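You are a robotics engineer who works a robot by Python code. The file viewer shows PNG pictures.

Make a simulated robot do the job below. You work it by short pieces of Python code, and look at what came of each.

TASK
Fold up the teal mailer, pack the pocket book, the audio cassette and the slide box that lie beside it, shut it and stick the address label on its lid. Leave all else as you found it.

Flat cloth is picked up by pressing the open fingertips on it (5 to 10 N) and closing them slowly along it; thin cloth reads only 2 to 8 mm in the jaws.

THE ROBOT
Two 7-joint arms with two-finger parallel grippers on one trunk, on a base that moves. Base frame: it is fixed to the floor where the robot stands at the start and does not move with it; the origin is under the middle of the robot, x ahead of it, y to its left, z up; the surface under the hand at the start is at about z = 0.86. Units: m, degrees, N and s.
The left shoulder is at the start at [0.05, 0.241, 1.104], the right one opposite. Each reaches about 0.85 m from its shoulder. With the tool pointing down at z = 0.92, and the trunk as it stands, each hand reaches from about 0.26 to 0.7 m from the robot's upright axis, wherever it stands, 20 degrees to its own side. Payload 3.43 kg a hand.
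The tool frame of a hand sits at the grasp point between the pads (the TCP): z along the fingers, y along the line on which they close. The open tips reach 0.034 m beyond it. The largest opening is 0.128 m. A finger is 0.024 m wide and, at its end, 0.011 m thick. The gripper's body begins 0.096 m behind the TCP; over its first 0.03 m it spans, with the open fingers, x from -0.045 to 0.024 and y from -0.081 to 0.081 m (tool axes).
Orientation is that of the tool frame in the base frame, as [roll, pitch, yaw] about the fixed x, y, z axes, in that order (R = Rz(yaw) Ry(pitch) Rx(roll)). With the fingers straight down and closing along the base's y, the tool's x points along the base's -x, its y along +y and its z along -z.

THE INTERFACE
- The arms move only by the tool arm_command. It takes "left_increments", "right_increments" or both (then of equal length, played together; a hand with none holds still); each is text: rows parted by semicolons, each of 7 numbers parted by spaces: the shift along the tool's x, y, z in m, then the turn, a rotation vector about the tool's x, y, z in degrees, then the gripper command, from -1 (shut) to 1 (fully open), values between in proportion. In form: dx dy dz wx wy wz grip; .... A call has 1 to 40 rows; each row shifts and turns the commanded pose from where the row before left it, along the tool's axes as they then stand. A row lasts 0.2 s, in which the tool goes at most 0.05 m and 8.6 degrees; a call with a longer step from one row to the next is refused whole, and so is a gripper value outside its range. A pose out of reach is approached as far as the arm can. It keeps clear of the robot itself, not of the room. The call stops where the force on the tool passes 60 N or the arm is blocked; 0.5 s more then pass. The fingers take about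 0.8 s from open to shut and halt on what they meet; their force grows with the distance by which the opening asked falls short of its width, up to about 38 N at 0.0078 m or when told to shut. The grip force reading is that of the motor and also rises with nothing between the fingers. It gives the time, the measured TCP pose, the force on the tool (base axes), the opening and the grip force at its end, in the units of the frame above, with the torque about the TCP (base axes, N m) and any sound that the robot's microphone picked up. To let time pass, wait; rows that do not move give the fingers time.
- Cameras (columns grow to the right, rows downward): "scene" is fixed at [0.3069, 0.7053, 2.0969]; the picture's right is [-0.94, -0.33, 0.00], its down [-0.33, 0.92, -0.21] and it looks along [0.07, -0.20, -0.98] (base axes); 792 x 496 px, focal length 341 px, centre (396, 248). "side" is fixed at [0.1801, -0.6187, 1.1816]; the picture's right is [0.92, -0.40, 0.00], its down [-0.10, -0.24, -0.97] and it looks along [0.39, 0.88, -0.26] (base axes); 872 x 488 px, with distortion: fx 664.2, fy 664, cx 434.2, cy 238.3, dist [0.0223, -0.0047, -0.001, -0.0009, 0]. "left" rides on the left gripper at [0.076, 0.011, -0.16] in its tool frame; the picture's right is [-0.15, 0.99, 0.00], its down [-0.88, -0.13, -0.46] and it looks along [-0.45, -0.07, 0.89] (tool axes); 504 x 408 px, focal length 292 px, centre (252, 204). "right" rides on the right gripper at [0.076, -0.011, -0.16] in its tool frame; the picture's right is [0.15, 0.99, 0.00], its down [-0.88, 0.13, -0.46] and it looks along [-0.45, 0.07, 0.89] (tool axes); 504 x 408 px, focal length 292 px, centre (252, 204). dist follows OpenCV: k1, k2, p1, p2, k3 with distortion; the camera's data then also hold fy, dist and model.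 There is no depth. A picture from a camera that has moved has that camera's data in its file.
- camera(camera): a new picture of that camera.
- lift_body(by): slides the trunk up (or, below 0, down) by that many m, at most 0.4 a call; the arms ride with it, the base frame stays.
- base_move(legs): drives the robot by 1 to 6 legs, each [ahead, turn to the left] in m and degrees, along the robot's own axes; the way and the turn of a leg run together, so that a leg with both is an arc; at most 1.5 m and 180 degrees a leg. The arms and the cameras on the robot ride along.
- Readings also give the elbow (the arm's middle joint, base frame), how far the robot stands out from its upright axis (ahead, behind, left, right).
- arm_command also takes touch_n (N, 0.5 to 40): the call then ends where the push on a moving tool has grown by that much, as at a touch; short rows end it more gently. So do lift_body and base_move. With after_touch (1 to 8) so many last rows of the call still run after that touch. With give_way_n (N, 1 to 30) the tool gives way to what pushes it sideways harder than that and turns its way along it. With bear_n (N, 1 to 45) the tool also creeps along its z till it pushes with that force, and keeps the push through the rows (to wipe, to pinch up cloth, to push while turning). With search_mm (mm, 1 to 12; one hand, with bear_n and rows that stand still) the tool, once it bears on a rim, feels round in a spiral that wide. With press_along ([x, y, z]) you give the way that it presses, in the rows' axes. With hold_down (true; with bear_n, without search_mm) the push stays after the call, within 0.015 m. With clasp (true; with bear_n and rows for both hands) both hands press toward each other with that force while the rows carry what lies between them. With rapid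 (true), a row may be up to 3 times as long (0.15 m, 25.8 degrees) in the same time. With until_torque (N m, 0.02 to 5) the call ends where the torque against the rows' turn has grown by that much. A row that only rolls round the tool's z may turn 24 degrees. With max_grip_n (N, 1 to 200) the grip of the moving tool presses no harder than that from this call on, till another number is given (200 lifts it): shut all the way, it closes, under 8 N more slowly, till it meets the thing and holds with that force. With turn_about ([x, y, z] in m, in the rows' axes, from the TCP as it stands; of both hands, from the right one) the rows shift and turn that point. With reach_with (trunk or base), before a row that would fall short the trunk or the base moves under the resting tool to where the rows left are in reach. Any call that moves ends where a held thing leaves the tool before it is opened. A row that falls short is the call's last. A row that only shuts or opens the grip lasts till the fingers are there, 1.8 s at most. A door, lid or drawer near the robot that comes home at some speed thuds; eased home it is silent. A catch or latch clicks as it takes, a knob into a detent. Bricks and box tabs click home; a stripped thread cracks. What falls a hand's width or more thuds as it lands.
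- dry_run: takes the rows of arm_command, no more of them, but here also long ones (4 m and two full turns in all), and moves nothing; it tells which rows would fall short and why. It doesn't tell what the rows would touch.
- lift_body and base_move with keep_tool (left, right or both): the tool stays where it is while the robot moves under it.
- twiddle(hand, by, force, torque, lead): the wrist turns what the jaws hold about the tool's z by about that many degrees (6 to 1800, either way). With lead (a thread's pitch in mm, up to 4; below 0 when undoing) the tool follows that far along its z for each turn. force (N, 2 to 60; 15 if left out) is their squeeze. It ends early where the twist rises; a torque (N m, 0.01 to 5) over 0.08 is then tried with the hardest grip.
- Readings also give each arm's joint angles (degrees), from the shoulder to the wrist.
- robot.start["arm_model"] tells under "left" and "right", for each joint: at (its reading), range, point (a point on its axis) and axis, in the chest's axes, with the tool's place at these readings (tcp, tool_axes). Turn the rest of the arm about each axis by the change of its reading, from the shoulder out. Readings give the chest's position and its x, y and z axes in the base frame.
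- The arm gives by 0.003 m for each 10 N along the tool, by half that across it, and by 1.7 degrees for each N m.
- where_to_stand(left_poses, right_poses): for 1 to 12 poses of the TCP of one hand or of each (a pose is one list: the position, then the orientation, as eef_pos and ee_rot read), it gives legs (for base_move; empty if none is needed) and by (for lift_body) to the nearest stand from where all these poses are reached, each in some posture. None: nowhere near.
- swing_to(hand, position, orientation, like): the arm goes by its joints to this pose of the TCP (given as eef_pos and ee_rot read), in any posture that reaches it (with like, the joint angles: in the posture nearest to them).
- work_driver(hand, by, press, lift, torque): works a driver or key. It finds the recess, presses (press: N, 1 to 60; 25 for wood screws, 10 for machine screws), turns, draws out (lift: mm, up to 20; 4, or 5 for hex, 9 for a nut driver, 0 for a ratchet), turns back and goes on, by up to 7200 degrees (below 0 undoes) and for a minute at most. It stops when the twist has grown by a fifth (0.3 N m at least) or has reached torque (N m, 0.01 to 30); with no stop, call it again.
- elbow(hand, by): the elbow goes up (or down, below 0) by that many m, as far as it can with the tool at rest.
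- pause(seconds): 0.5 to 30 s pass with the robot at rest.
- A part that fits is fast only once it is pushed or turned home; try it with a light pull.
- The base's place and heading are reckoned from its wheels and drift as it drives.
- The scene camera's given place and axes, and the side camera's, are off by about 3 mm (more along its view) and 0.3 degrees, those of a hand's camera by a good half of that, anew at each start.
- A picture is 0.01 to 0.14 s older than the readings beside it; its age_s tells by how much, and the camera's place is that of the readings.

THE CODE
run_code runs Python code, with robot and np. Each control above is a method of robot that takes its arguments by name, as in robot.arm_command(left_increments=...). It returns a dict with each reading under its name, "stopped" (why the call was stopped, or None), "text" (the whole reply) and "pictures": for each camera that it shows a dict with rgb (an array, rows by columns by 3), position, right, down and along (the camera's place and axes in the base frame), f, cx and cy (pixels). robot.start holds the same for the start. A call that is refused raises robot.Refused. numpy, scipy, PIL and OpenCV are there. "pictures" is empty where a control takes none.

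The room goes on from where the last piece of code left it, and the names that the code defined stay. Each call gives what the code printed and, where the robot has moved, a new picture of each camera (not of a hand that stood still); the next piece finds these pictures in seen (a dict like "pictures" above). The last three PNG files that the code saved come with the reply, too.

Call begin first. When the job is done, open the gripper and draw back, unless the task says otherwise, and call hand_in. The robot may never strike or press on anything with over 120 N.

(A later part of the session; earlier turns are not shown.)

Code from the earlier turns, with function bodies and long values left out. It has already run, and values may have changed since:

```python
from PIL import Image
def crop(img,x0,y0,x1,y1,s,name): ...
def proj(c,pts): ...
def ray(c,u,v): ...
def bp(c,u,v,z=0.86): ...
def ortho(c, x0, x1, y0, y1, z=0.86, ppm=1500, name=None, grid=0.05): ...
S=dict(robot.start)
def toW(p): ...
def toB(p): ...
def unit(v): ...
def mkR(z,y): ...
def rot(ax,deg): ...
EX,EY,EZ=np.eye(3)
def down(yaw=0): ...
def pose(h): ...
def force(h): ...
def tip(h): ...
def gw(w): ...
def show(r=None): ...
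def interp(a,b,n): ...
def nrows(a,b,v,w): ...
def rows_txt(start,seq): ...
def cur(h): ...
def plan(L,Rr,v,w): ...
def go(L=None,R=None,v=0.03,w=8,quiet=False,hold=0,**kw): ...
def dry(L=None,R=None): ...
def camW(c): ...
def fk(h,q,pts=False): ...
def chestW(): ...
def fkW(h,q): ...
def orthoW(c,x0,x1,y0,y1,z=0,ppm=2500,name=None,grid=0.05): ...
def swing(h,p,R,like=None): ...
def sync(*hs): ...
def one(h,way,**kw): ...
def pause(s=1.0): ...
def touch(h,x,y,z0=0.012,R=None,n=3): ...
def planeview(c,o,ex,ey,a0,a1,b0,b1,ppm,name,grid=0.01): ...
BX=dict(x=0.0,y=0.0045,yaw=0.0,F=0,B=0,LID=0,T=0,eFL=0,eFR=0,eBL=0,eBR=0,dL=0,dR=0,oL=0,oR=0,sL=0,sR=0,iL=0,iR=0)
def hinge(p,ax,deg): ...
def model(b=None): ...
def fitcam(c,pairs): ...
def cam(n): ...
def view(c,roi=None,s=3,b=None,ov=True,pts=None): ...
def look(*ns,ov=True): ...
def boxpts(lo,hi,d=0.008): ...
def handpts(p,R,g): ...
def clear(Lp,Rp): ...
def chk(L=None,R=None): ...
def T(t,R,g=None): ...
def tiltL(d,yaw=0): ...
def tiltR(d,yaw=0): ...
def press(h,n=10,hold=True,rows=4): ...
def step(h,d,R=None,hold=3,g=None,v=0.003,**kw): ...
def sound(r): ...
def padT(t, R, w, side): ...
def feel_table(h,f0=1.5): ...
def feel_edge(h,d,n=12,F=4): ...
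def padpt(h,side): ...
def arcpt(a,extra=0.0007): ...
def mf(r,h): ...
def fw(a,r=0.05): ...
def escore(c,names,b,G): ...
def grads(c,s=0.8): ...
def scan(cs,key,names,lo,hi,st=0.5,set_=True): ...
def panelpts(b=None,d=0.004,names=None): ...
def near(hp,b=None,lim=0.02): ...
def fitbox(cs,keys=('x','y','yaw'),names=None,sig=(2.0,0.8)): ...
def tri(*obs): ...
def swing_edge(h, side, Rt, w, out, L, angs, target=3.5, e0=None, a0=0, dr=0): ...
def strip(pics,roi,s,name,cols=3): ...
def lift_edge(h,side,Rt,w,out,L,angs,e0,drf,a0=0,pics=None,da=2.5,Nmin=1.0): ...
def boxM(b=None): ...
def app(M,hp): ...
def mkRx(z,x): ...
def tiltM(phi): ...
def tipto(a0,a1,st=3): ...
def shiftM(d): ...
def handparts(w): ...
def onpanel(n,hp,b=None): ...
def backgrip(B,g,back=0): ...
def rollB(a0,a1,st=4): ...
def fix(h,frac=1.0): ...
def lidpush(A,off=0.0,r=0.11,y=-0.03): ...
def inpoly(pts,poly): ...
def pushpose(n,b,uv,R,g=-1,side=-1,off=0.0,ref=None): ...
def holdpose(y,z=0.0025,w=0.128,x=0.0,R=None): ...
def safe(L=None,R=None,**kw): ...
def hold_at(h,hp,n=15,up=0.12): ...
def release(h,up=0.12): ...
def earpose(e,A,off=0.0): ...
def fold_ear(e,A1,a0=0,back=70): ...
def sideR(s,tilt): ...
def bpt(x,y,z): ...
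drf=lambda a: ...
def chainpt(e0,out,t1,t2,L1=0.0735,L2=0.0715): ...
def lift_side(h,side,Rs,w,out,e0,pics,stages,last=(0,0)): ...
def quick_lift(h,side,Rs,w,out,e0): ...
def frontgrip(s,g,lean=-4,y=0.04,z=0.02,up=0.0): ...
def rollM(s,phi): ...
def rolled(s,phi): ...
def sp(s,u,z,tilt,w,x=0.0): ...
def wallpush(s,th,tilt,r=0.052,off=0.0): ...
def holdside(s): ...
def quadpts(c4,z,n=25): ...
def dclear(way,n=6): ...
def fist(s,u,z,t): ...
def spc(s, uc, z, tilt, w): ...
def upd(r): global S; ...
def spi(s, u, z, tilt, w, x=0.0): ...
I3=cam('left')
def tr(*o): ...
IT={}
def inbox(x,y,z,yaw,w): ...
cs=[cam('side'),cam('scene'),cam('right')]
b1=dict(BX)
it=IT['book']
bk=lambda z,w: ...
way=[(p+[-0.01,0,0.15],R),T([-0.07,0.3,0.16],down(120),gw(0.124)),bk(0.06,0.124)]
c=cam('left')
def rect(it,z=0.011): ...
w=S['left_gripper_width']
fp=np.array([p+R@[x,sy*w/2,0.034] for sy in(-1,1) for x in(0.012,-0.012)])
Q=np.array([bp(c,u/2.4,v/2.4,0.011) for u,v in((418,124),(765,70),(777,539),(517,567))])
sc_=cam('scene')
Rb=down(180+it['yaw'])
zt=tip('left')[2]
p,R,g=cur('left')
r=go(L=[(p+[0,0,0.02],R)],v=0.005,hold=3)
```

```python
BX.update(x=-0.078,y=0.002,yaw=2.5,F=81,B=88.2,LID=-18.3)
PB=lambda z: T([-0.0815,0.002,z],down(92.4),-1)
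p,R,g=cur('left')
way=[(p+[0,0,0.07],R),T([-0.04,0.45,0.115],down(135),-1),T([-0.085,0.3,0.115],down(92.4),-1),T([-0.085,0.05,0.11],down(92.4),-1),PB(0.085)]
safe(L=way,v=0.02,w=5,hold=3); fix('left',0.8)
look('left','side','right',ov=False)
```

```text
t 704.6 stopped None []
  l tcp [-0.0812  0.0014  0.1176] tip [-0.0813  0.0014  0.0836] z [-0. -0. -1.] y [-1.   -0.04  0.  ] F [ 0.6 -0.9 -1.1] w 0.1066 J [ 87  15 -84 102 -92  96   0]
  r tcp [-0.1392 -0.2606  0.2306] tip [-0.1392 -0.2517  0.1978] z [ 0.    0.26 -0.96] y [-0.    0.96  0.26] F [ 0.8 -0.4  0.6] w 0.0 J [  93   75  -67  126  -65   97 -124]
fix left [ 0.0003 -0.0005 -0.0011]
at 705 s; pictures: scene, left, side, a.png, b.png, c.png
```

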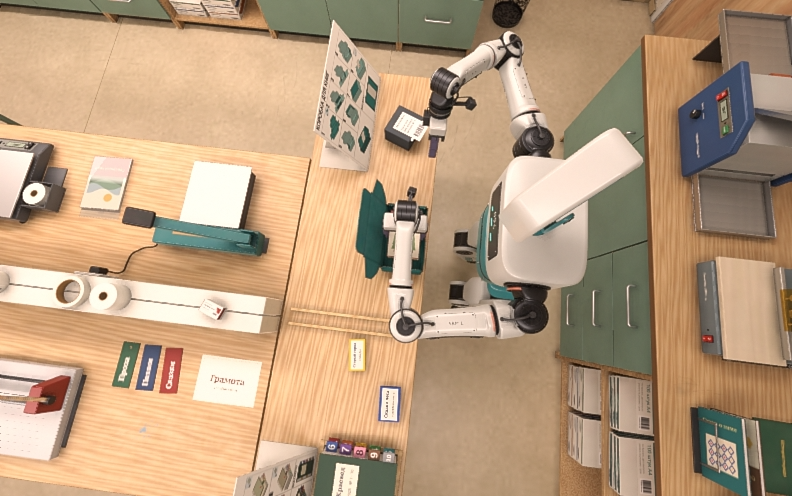

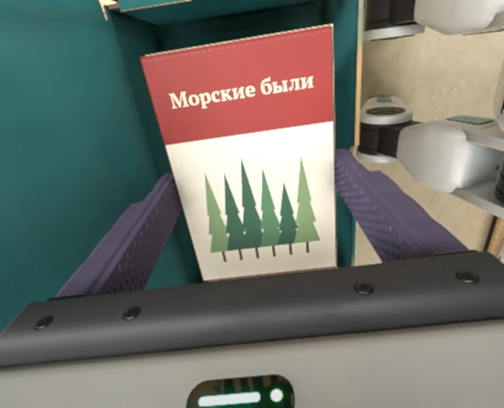

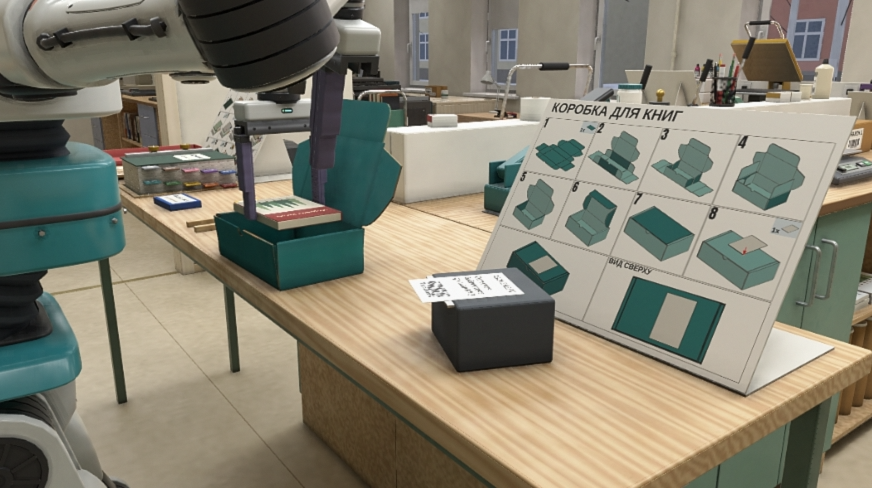

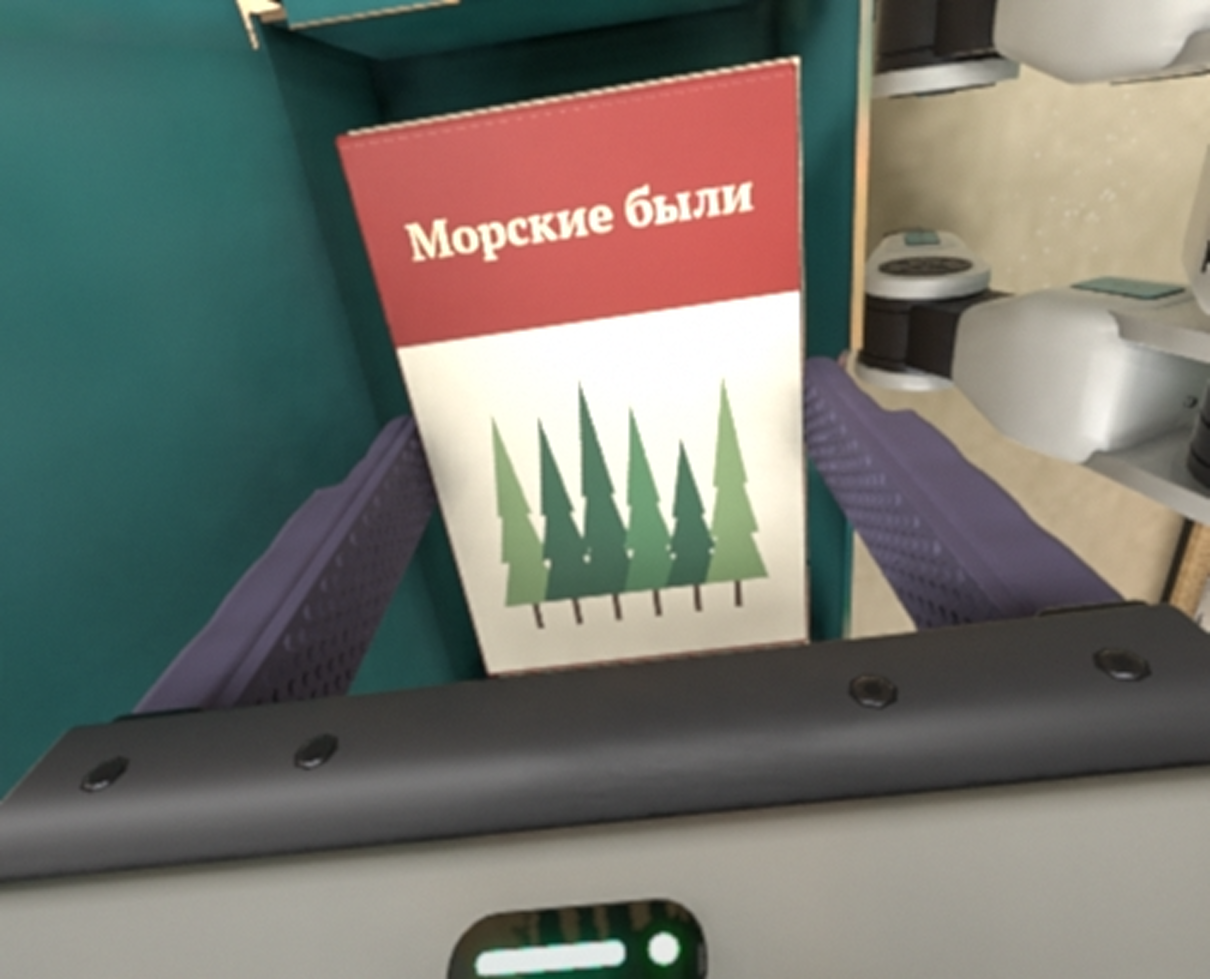

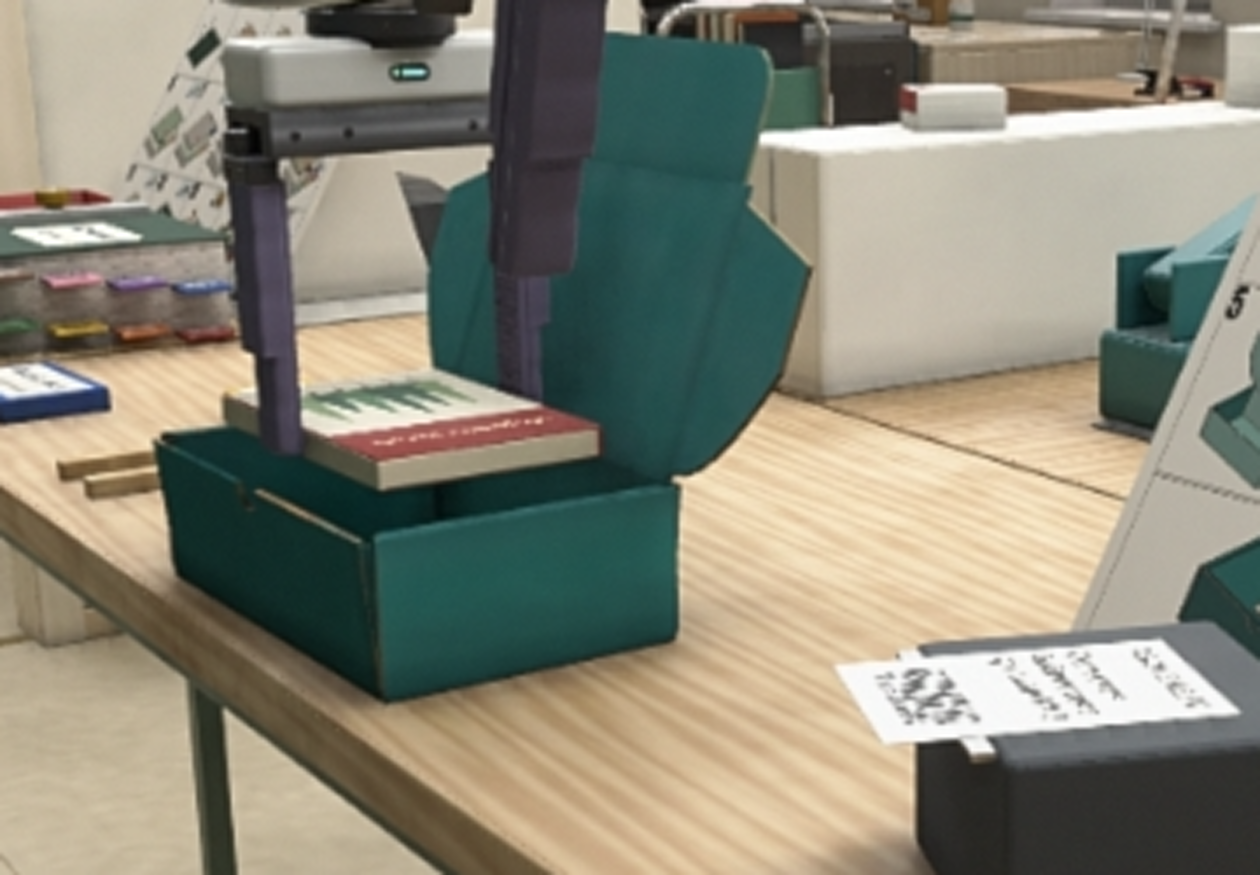

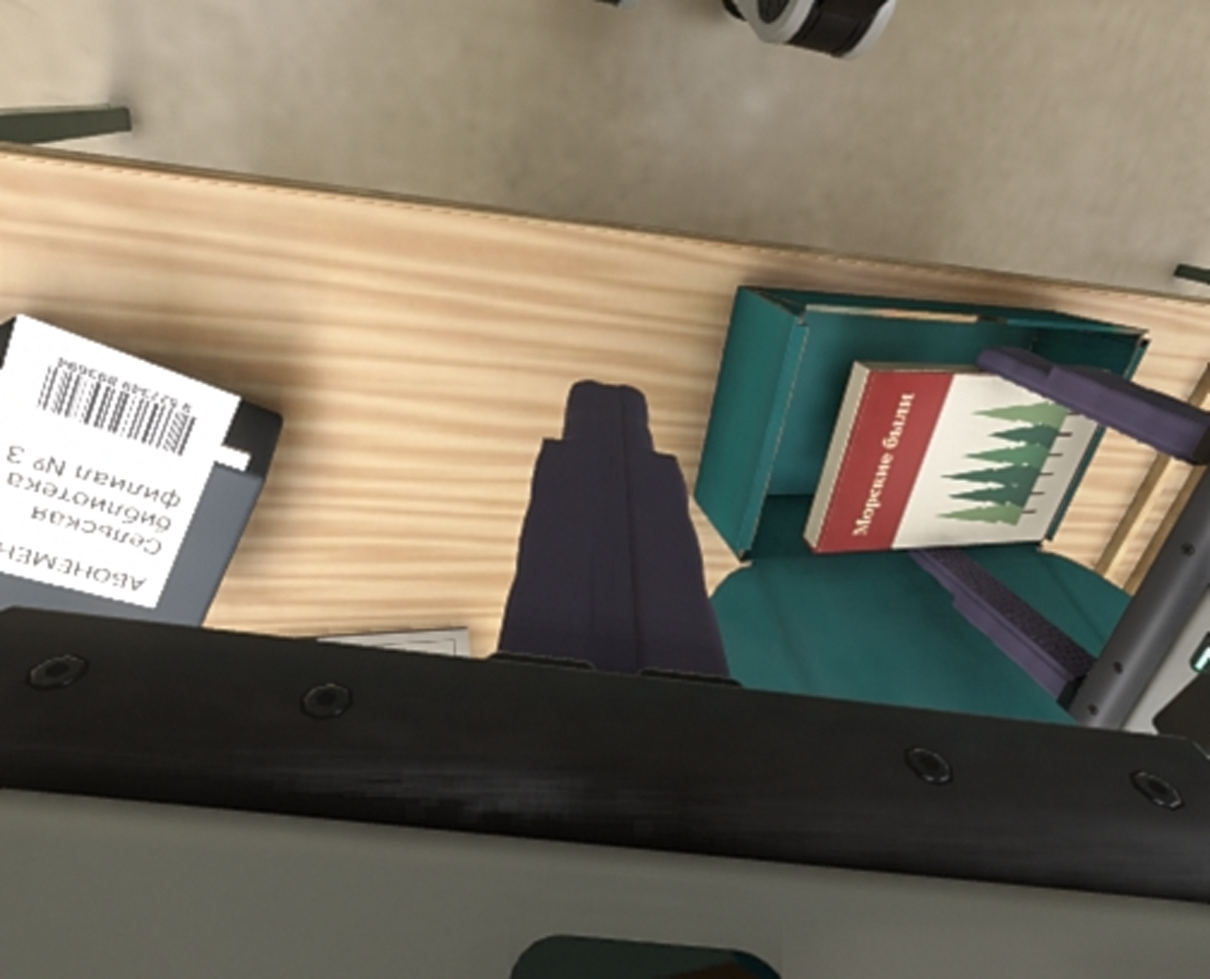

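```python
r=go(L=[PB(0.04)],v=0.005,touch_n=3,hold=1); 
if not r['stopped']:
    fix('left',0.7)
    r=go(L=[PB(0.0)],v=0.003,touch_n=3)
r=pause(0.6); print(force('left'),tip('left'))
look('left','side','right',ov=False)
```

```text
t 706.9 stopped None []
  l tcp [-0.0812  0.0037  0.0739] tip [-0.0813  0.0037  0.0399] z [-0. -0. -1.] y [-1.   -0.04  0.  ] F [ 0.1 -0.5 -1.8] w 0.1066 J [ 83  16 -88 103 -96  92  -1]
  r tcp [-0.1393 -0.2607  0.2306] tip [-0.1392 -0.2518  0.1978] z [ 0.    0.26 -0.96] y [-0.    0.96  0.26] F [-0.2 -0.1  0.7] w 0.0 J [  93   75  -67  126  -65   98 -124]
fix left [ 0.0002  0.0012 -0.0001]
   !! {'stopped in row 14 (left hand)': "the force on the tool changed by as much as was asked; the commanded pose now lies on the row's line, as far along as the tool got"}
t 710.1 stopped stopped in row 14 (left hand): the force on the tool changed by as much as was asked; the commanded pose now lies on the row's line, as far along as the tool got []
  l tcp [-0.0809  0.0032  0.0391] tip [-0.081   0.0032  0.0051] z [-0. -0. -1.] y [-1.   -0.04  0.  ] F [-0.6  1.  -0.3] w 0.1066 J [  80   15  -90  102 -100   89   -1]
  r tcp [-0.1394 -0.2607  0.2306] tip [-0.1393 -0.2518  0.1978] z [ 0.    0.26 -0.96] y [-0.    0.96  0.26] F [-0.4  0.3 -0.2] w 0.0 J [  93   75  -67  126  -65   98 -124]
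[0.  0.  0.3] [-0.08096385  0.00318814  0.00510005]
at 711 s; pictures: scene, left, side, a.png, b.png, c.png
```

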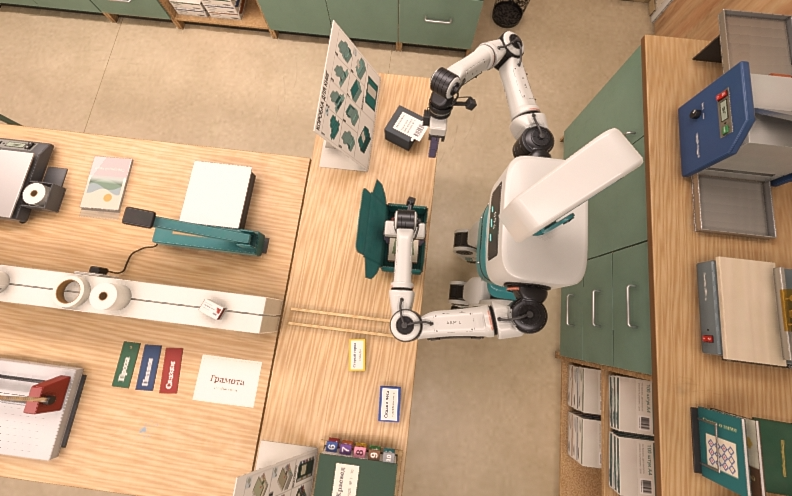

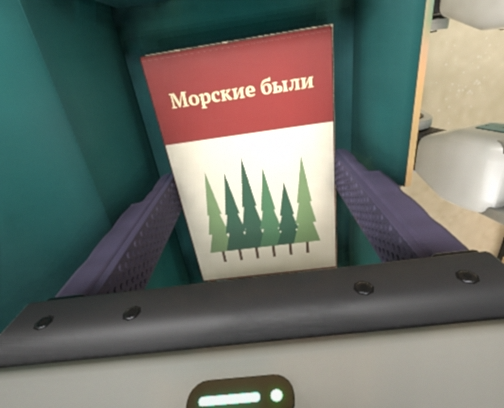

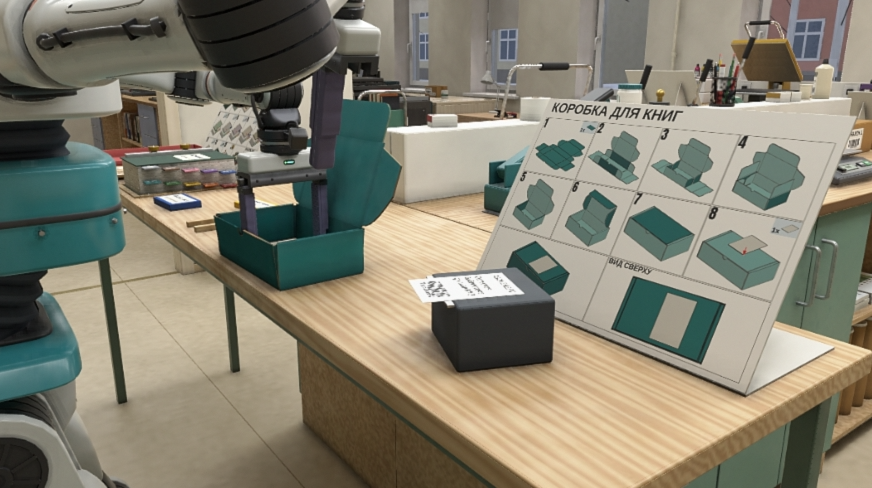

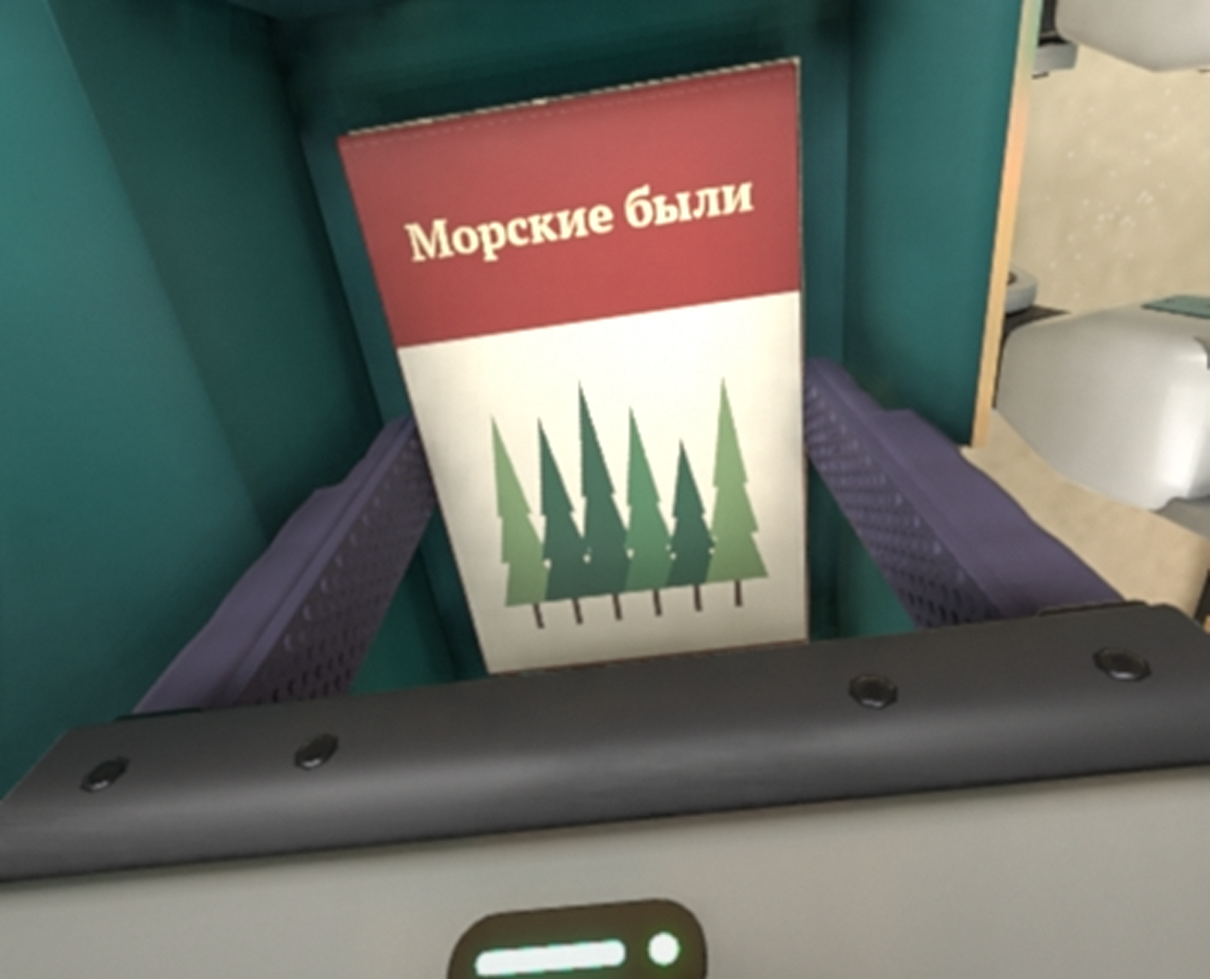

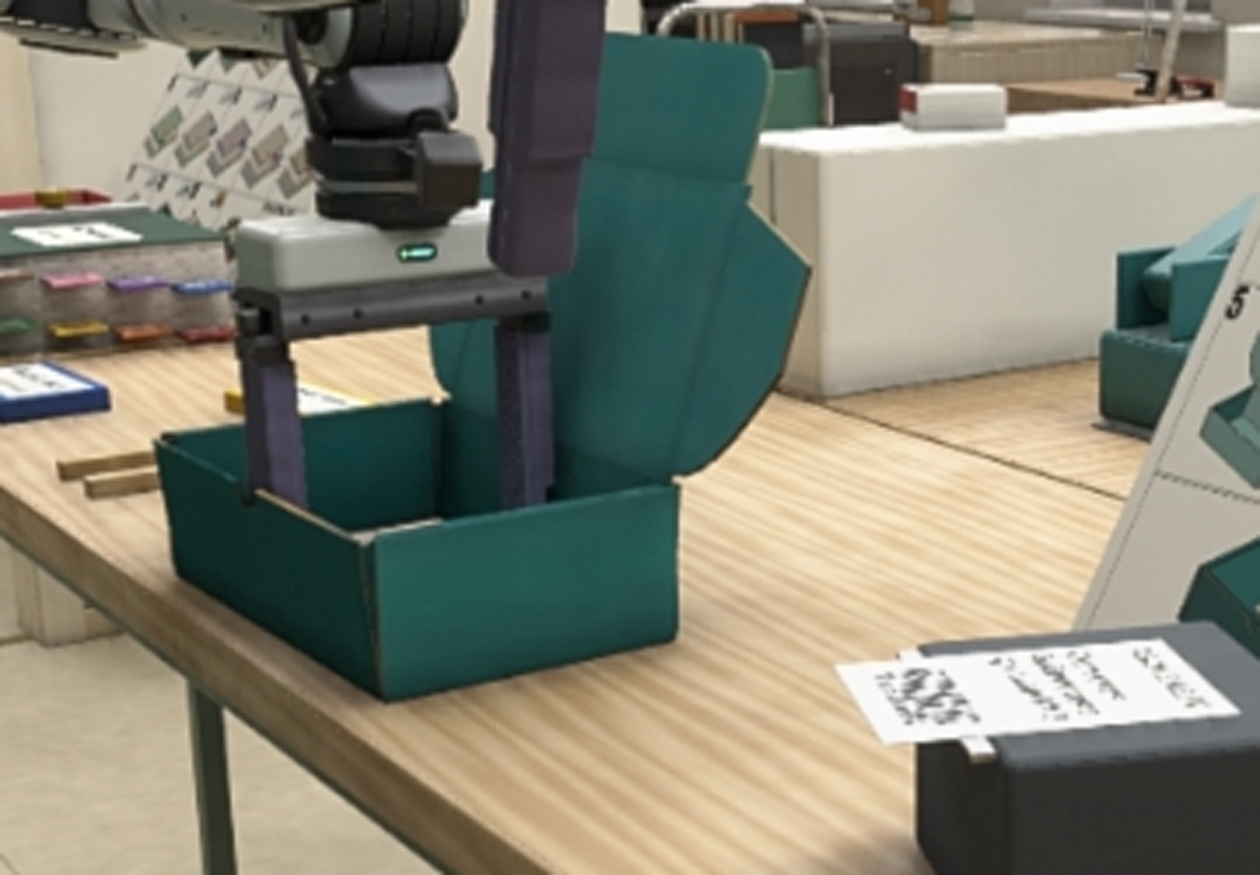

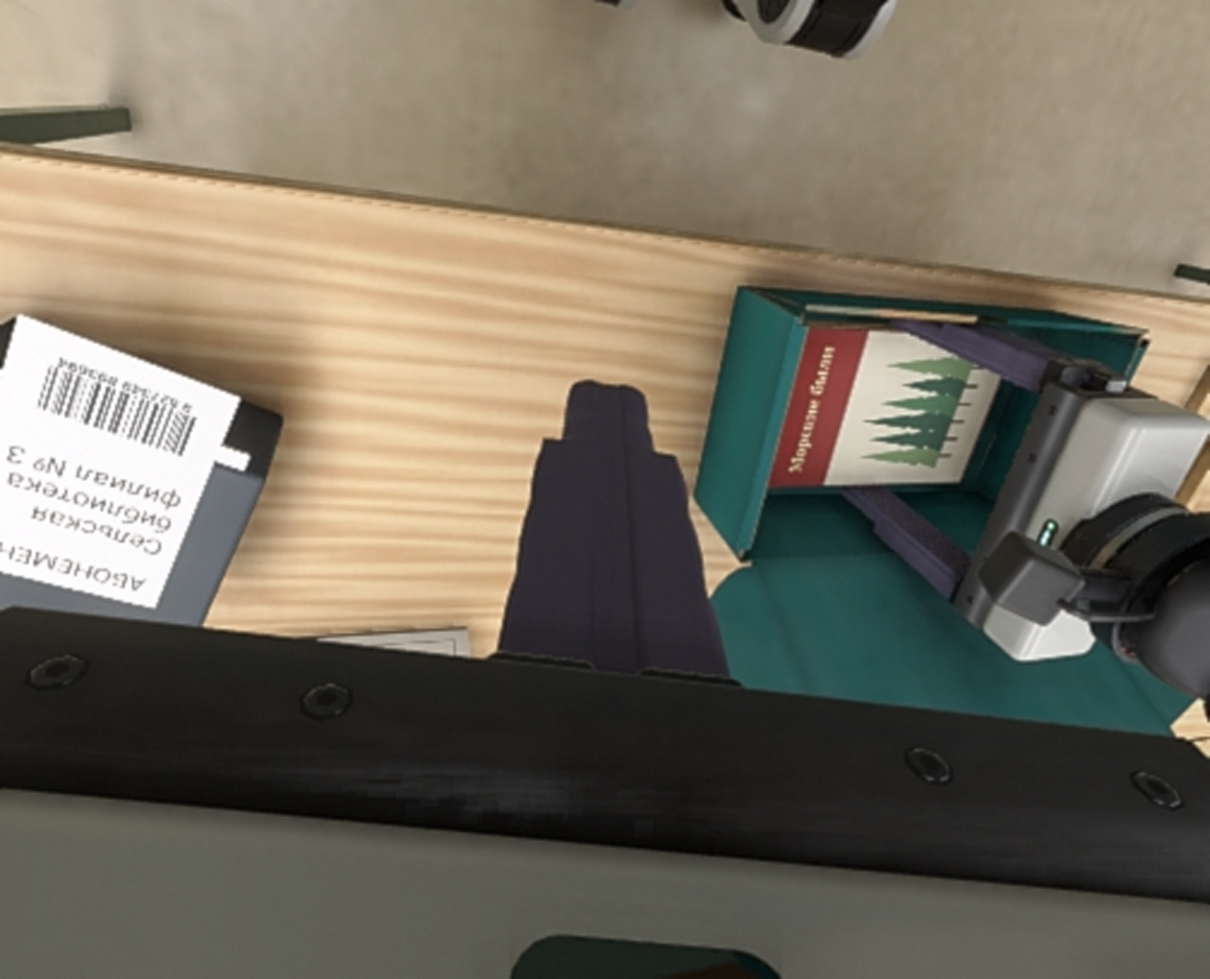

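```python
sync('left'); p,R,g=cur('left')
go(L=[(p,R,gw(0.111))],hold=4,quiet=True); print(S['left_gripper_width'],S['left_finger_force'])
r=go(L=[(p+[0,0,0.016],R)],v=0.003,hold=2,quiet=True); print(mf(r,'left'))
go(L=[(p+[0,0,0.03],R,gw(0.104)),(p+[0,0,0.10],R,gw(0.09))],v=0.008,hold=1,quiet=True)
Image.fromarray(view(cam('left'),None,2.4,ov=False)).save('b.png')
it=IT['cass']; it['c']=it['c']+np.array([-0.002,-0.003,0]); Rb=down(90+it['yaw'])
bk=lambda z,w: T([it['c'][0],it['c'][1],z],Rb,gw(w))
safe(L=[T([-0.09,0.3,0.13],down(92),gw(0.095)),bk(0.11,0.095),bk(0.035,0.095)],hold=2); fix('left',0.8)
c=cam('left'); Image.fromarray(view(c,None,2.4,ov=False,pts=list(rect(it)))).save('a.png')
```

```text
0.1102 0.0
[0.2 0.2 0.1]
t 721.3 stopped None []
  l tcp [-0.0994  0.5661  0.0727] tip [-0.0993  0.5663  0.0387] z [ 0.    0.01 -1.  ] y [-1.   -0.07 -0.  ] F [0.7 0.6 0.5] w 0.0948 J [ 71  90 -76  91 -90  85 -85]
  r tcp [-0.1394 -0.2607  0.2306] tip [-0.1393 -0.2518  0.1978] z [ 0.    0.26 -0.96] y [-0.    0.96  0.26] F [-0.1  0.  -0.1] w 0.0 J [  93   75  -67  126  -65   98 -124]
fix left [ 0.0006 -0.0013  0.003 ]
at 721 s; pictures: scene, left, side, b.png, a.png
```

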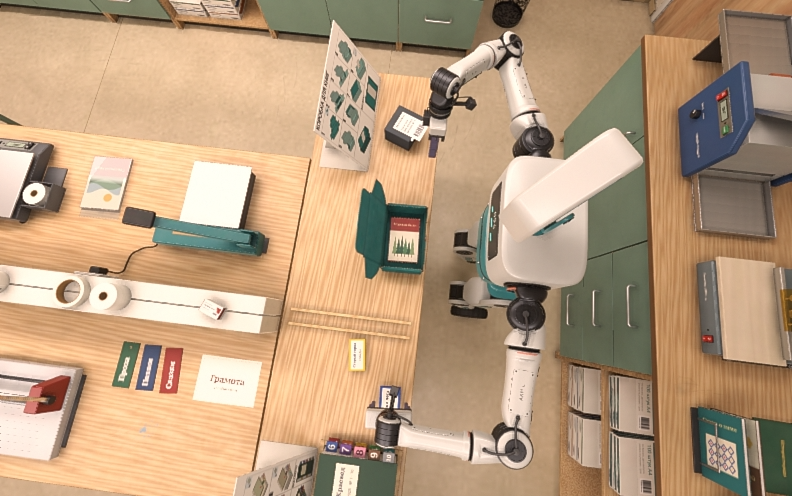

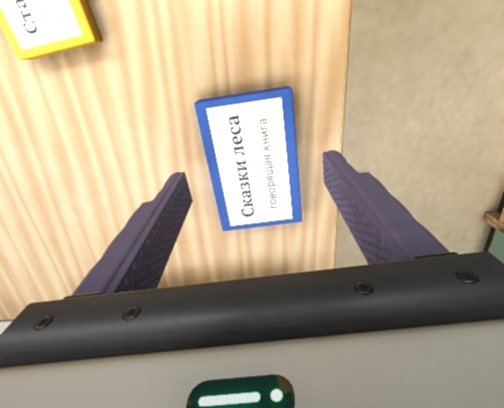

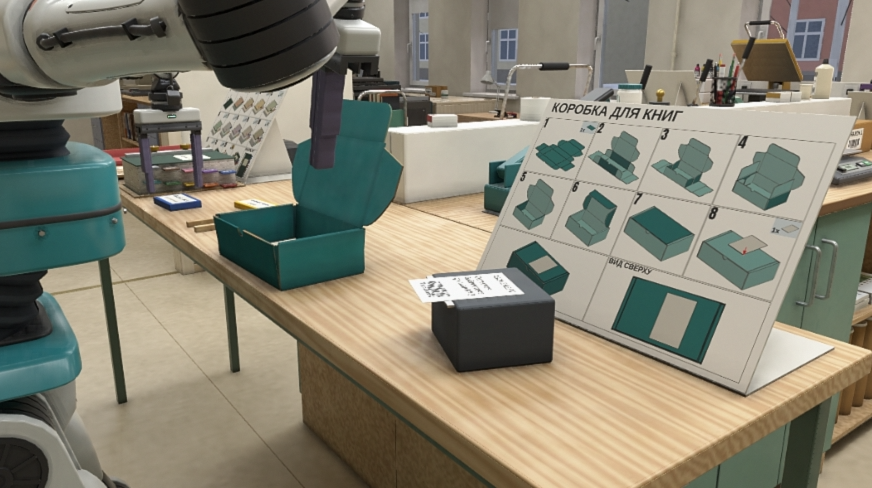

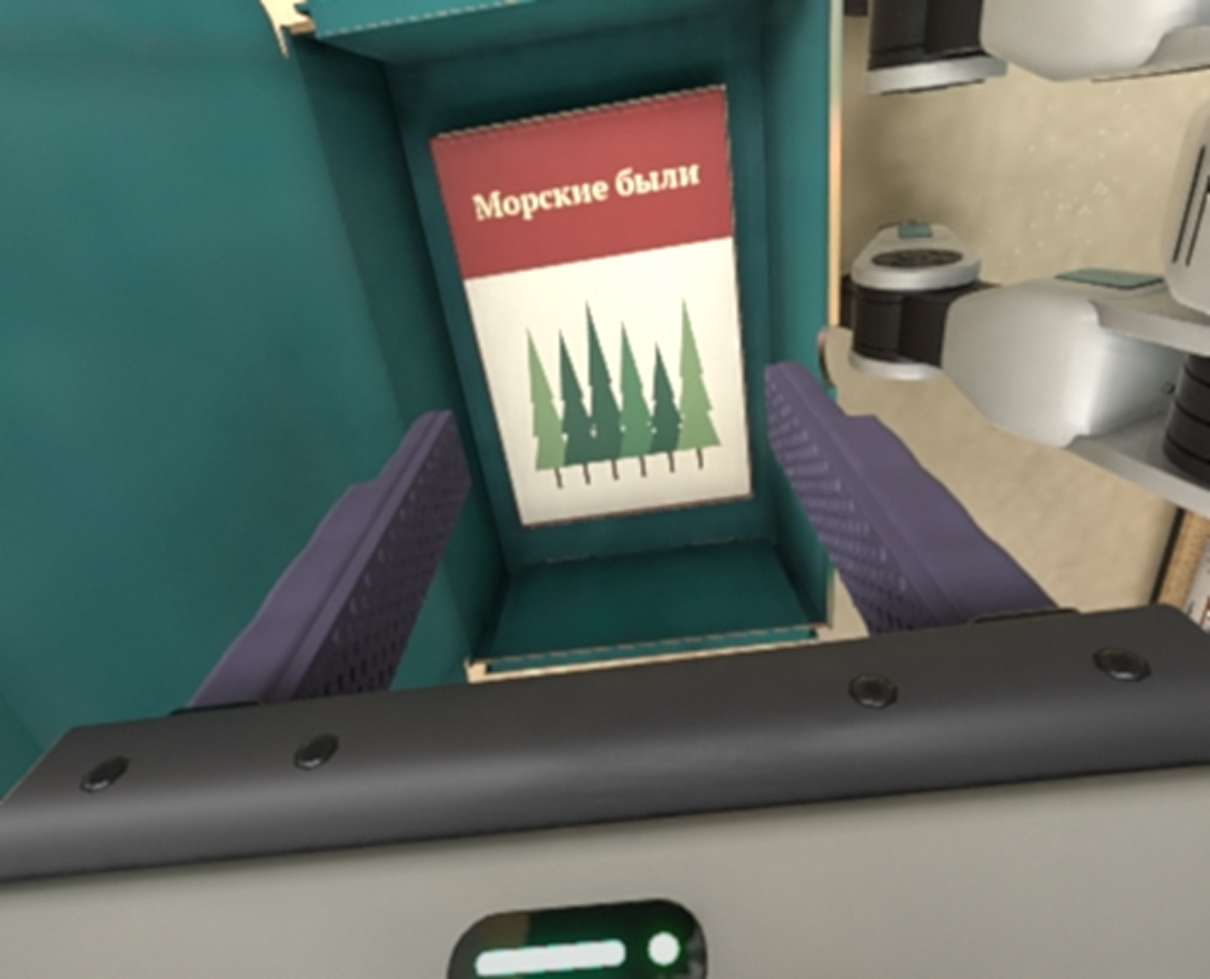

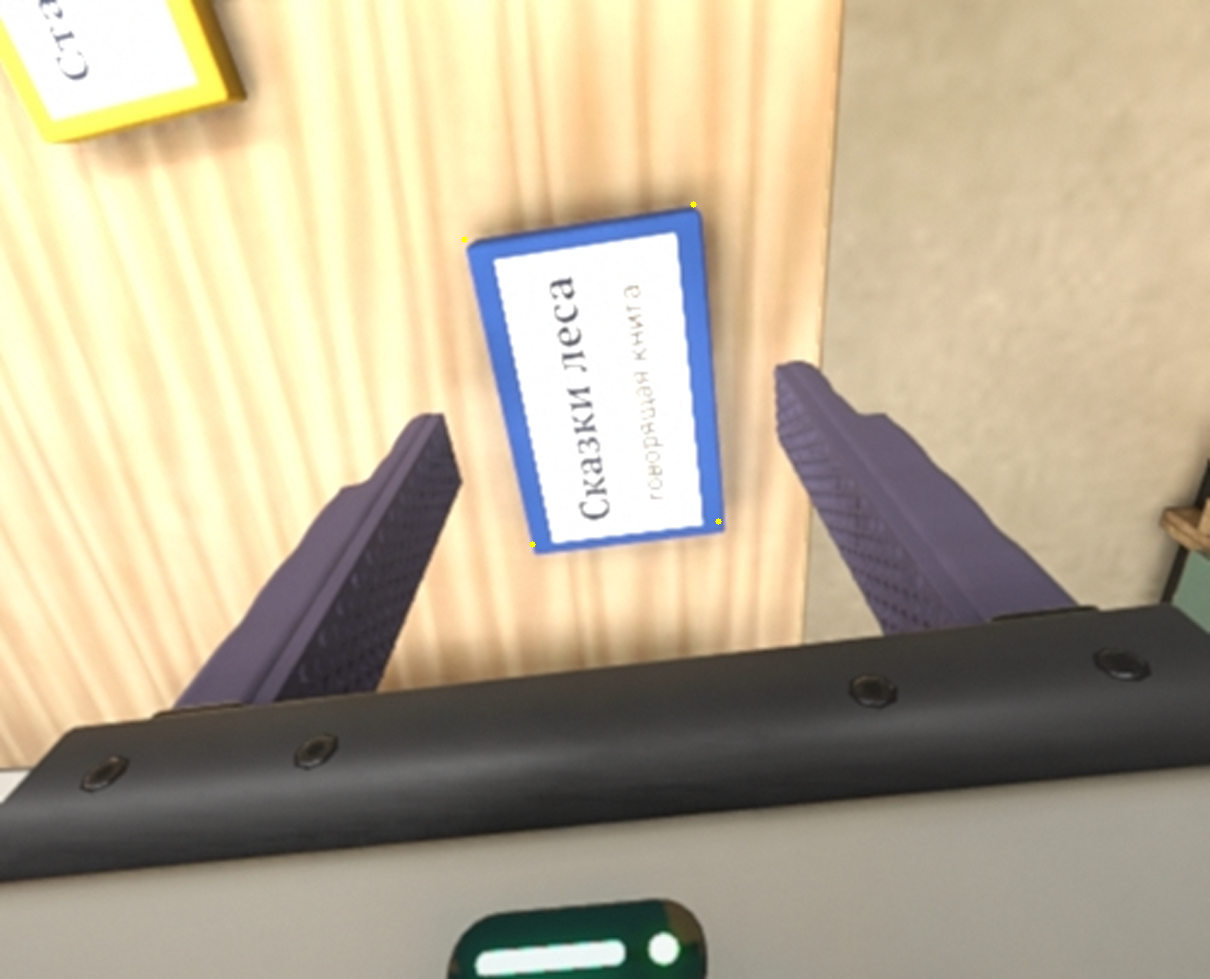

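```python
def pick(wopen,wnear,n=12):
    r=go(L=[bk(0.012,wopen)],v=0.01,hold=1,quiet=True)
    r=go(L=[bk(-0.004,wopen)],v=0.003,touch_n=2.5,quiet=True); zt=tip('left')[2]; print('touch',tip('left').round(4),force('left').round(1))
    assert zt<0.005
    sync('left'); p,R,g=cur('left')
    go(L=[(p+[0,0,0.002],R,g)],hold=1,quiet=True)
    go(L=[(None,None,gw(wnear))],hold=2,quiet=True)
    go(L=[(None,None,-1)],hold=7,max_grip_n=n,quiet=True); print(S['left_gripper_width'],S['left_finger_force'])
    p,R,g=cur('left')
    r=go(L=[(p+[0,0,0.02],R)],v=0.006,hold=3,quiet=True); print(mf(r,'left'),S['left_gripper_width'])
pick(0.095,0.076)
assert 0.06<S['left_gripper_width']<0.075
p,R,g=cur('left')
PC=lambda z: T([-0.079,-0.036,z],down(2.5),-1)
safe(L=[(p+[0,0,0.09],R),T([-0.09,0.3,0.115],down(70),-1),T([-0.09,0.1,0.115],down(15),-1),PC(0.11),PC(0.085)],v=0.025,w=6,hold=3); fix('left',0.8)
look('left','side','right',ov=False)
```

```text
!! {'stopped in row 6 (left hand)': "the force on the tool changed by as much as was asked; the commanded pose now lies on the row's line, as far along as the tool got"}
touch [-0.0997  0.5671 -0.0006] [-0.  -0.5  0. ]
0.0696 10.6
[-0.2  0.3 -1. ] 0.0696
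t 737.3 stopped None []
  l tcp [-0.0817 -0.0357  0.1215] tip [-0.0816 -0.0357  0.0875] z [ 0. -0. -1.] y [-0.05  1.   -0.  ] F [ 0.1 -0.1 -1. ] w 0.0696 J [ 88   8 -84  97 -92  96 -89]
  r tcp [-0.1392 -0.2605  0.2306] tip [-0.1391 -0.2516  0.1978] z [ 0.    0.26 -0.96] y [-0.    0.96  0.26] F [-0.   0.9  0. ] w 0.0 J [  93   75  -67  126  -65   98 -124]
fix left [-0.0022  0.0002  0.002 ]
at 737 s; pictures: scene, left, side, a.png, b.png, c.png
```

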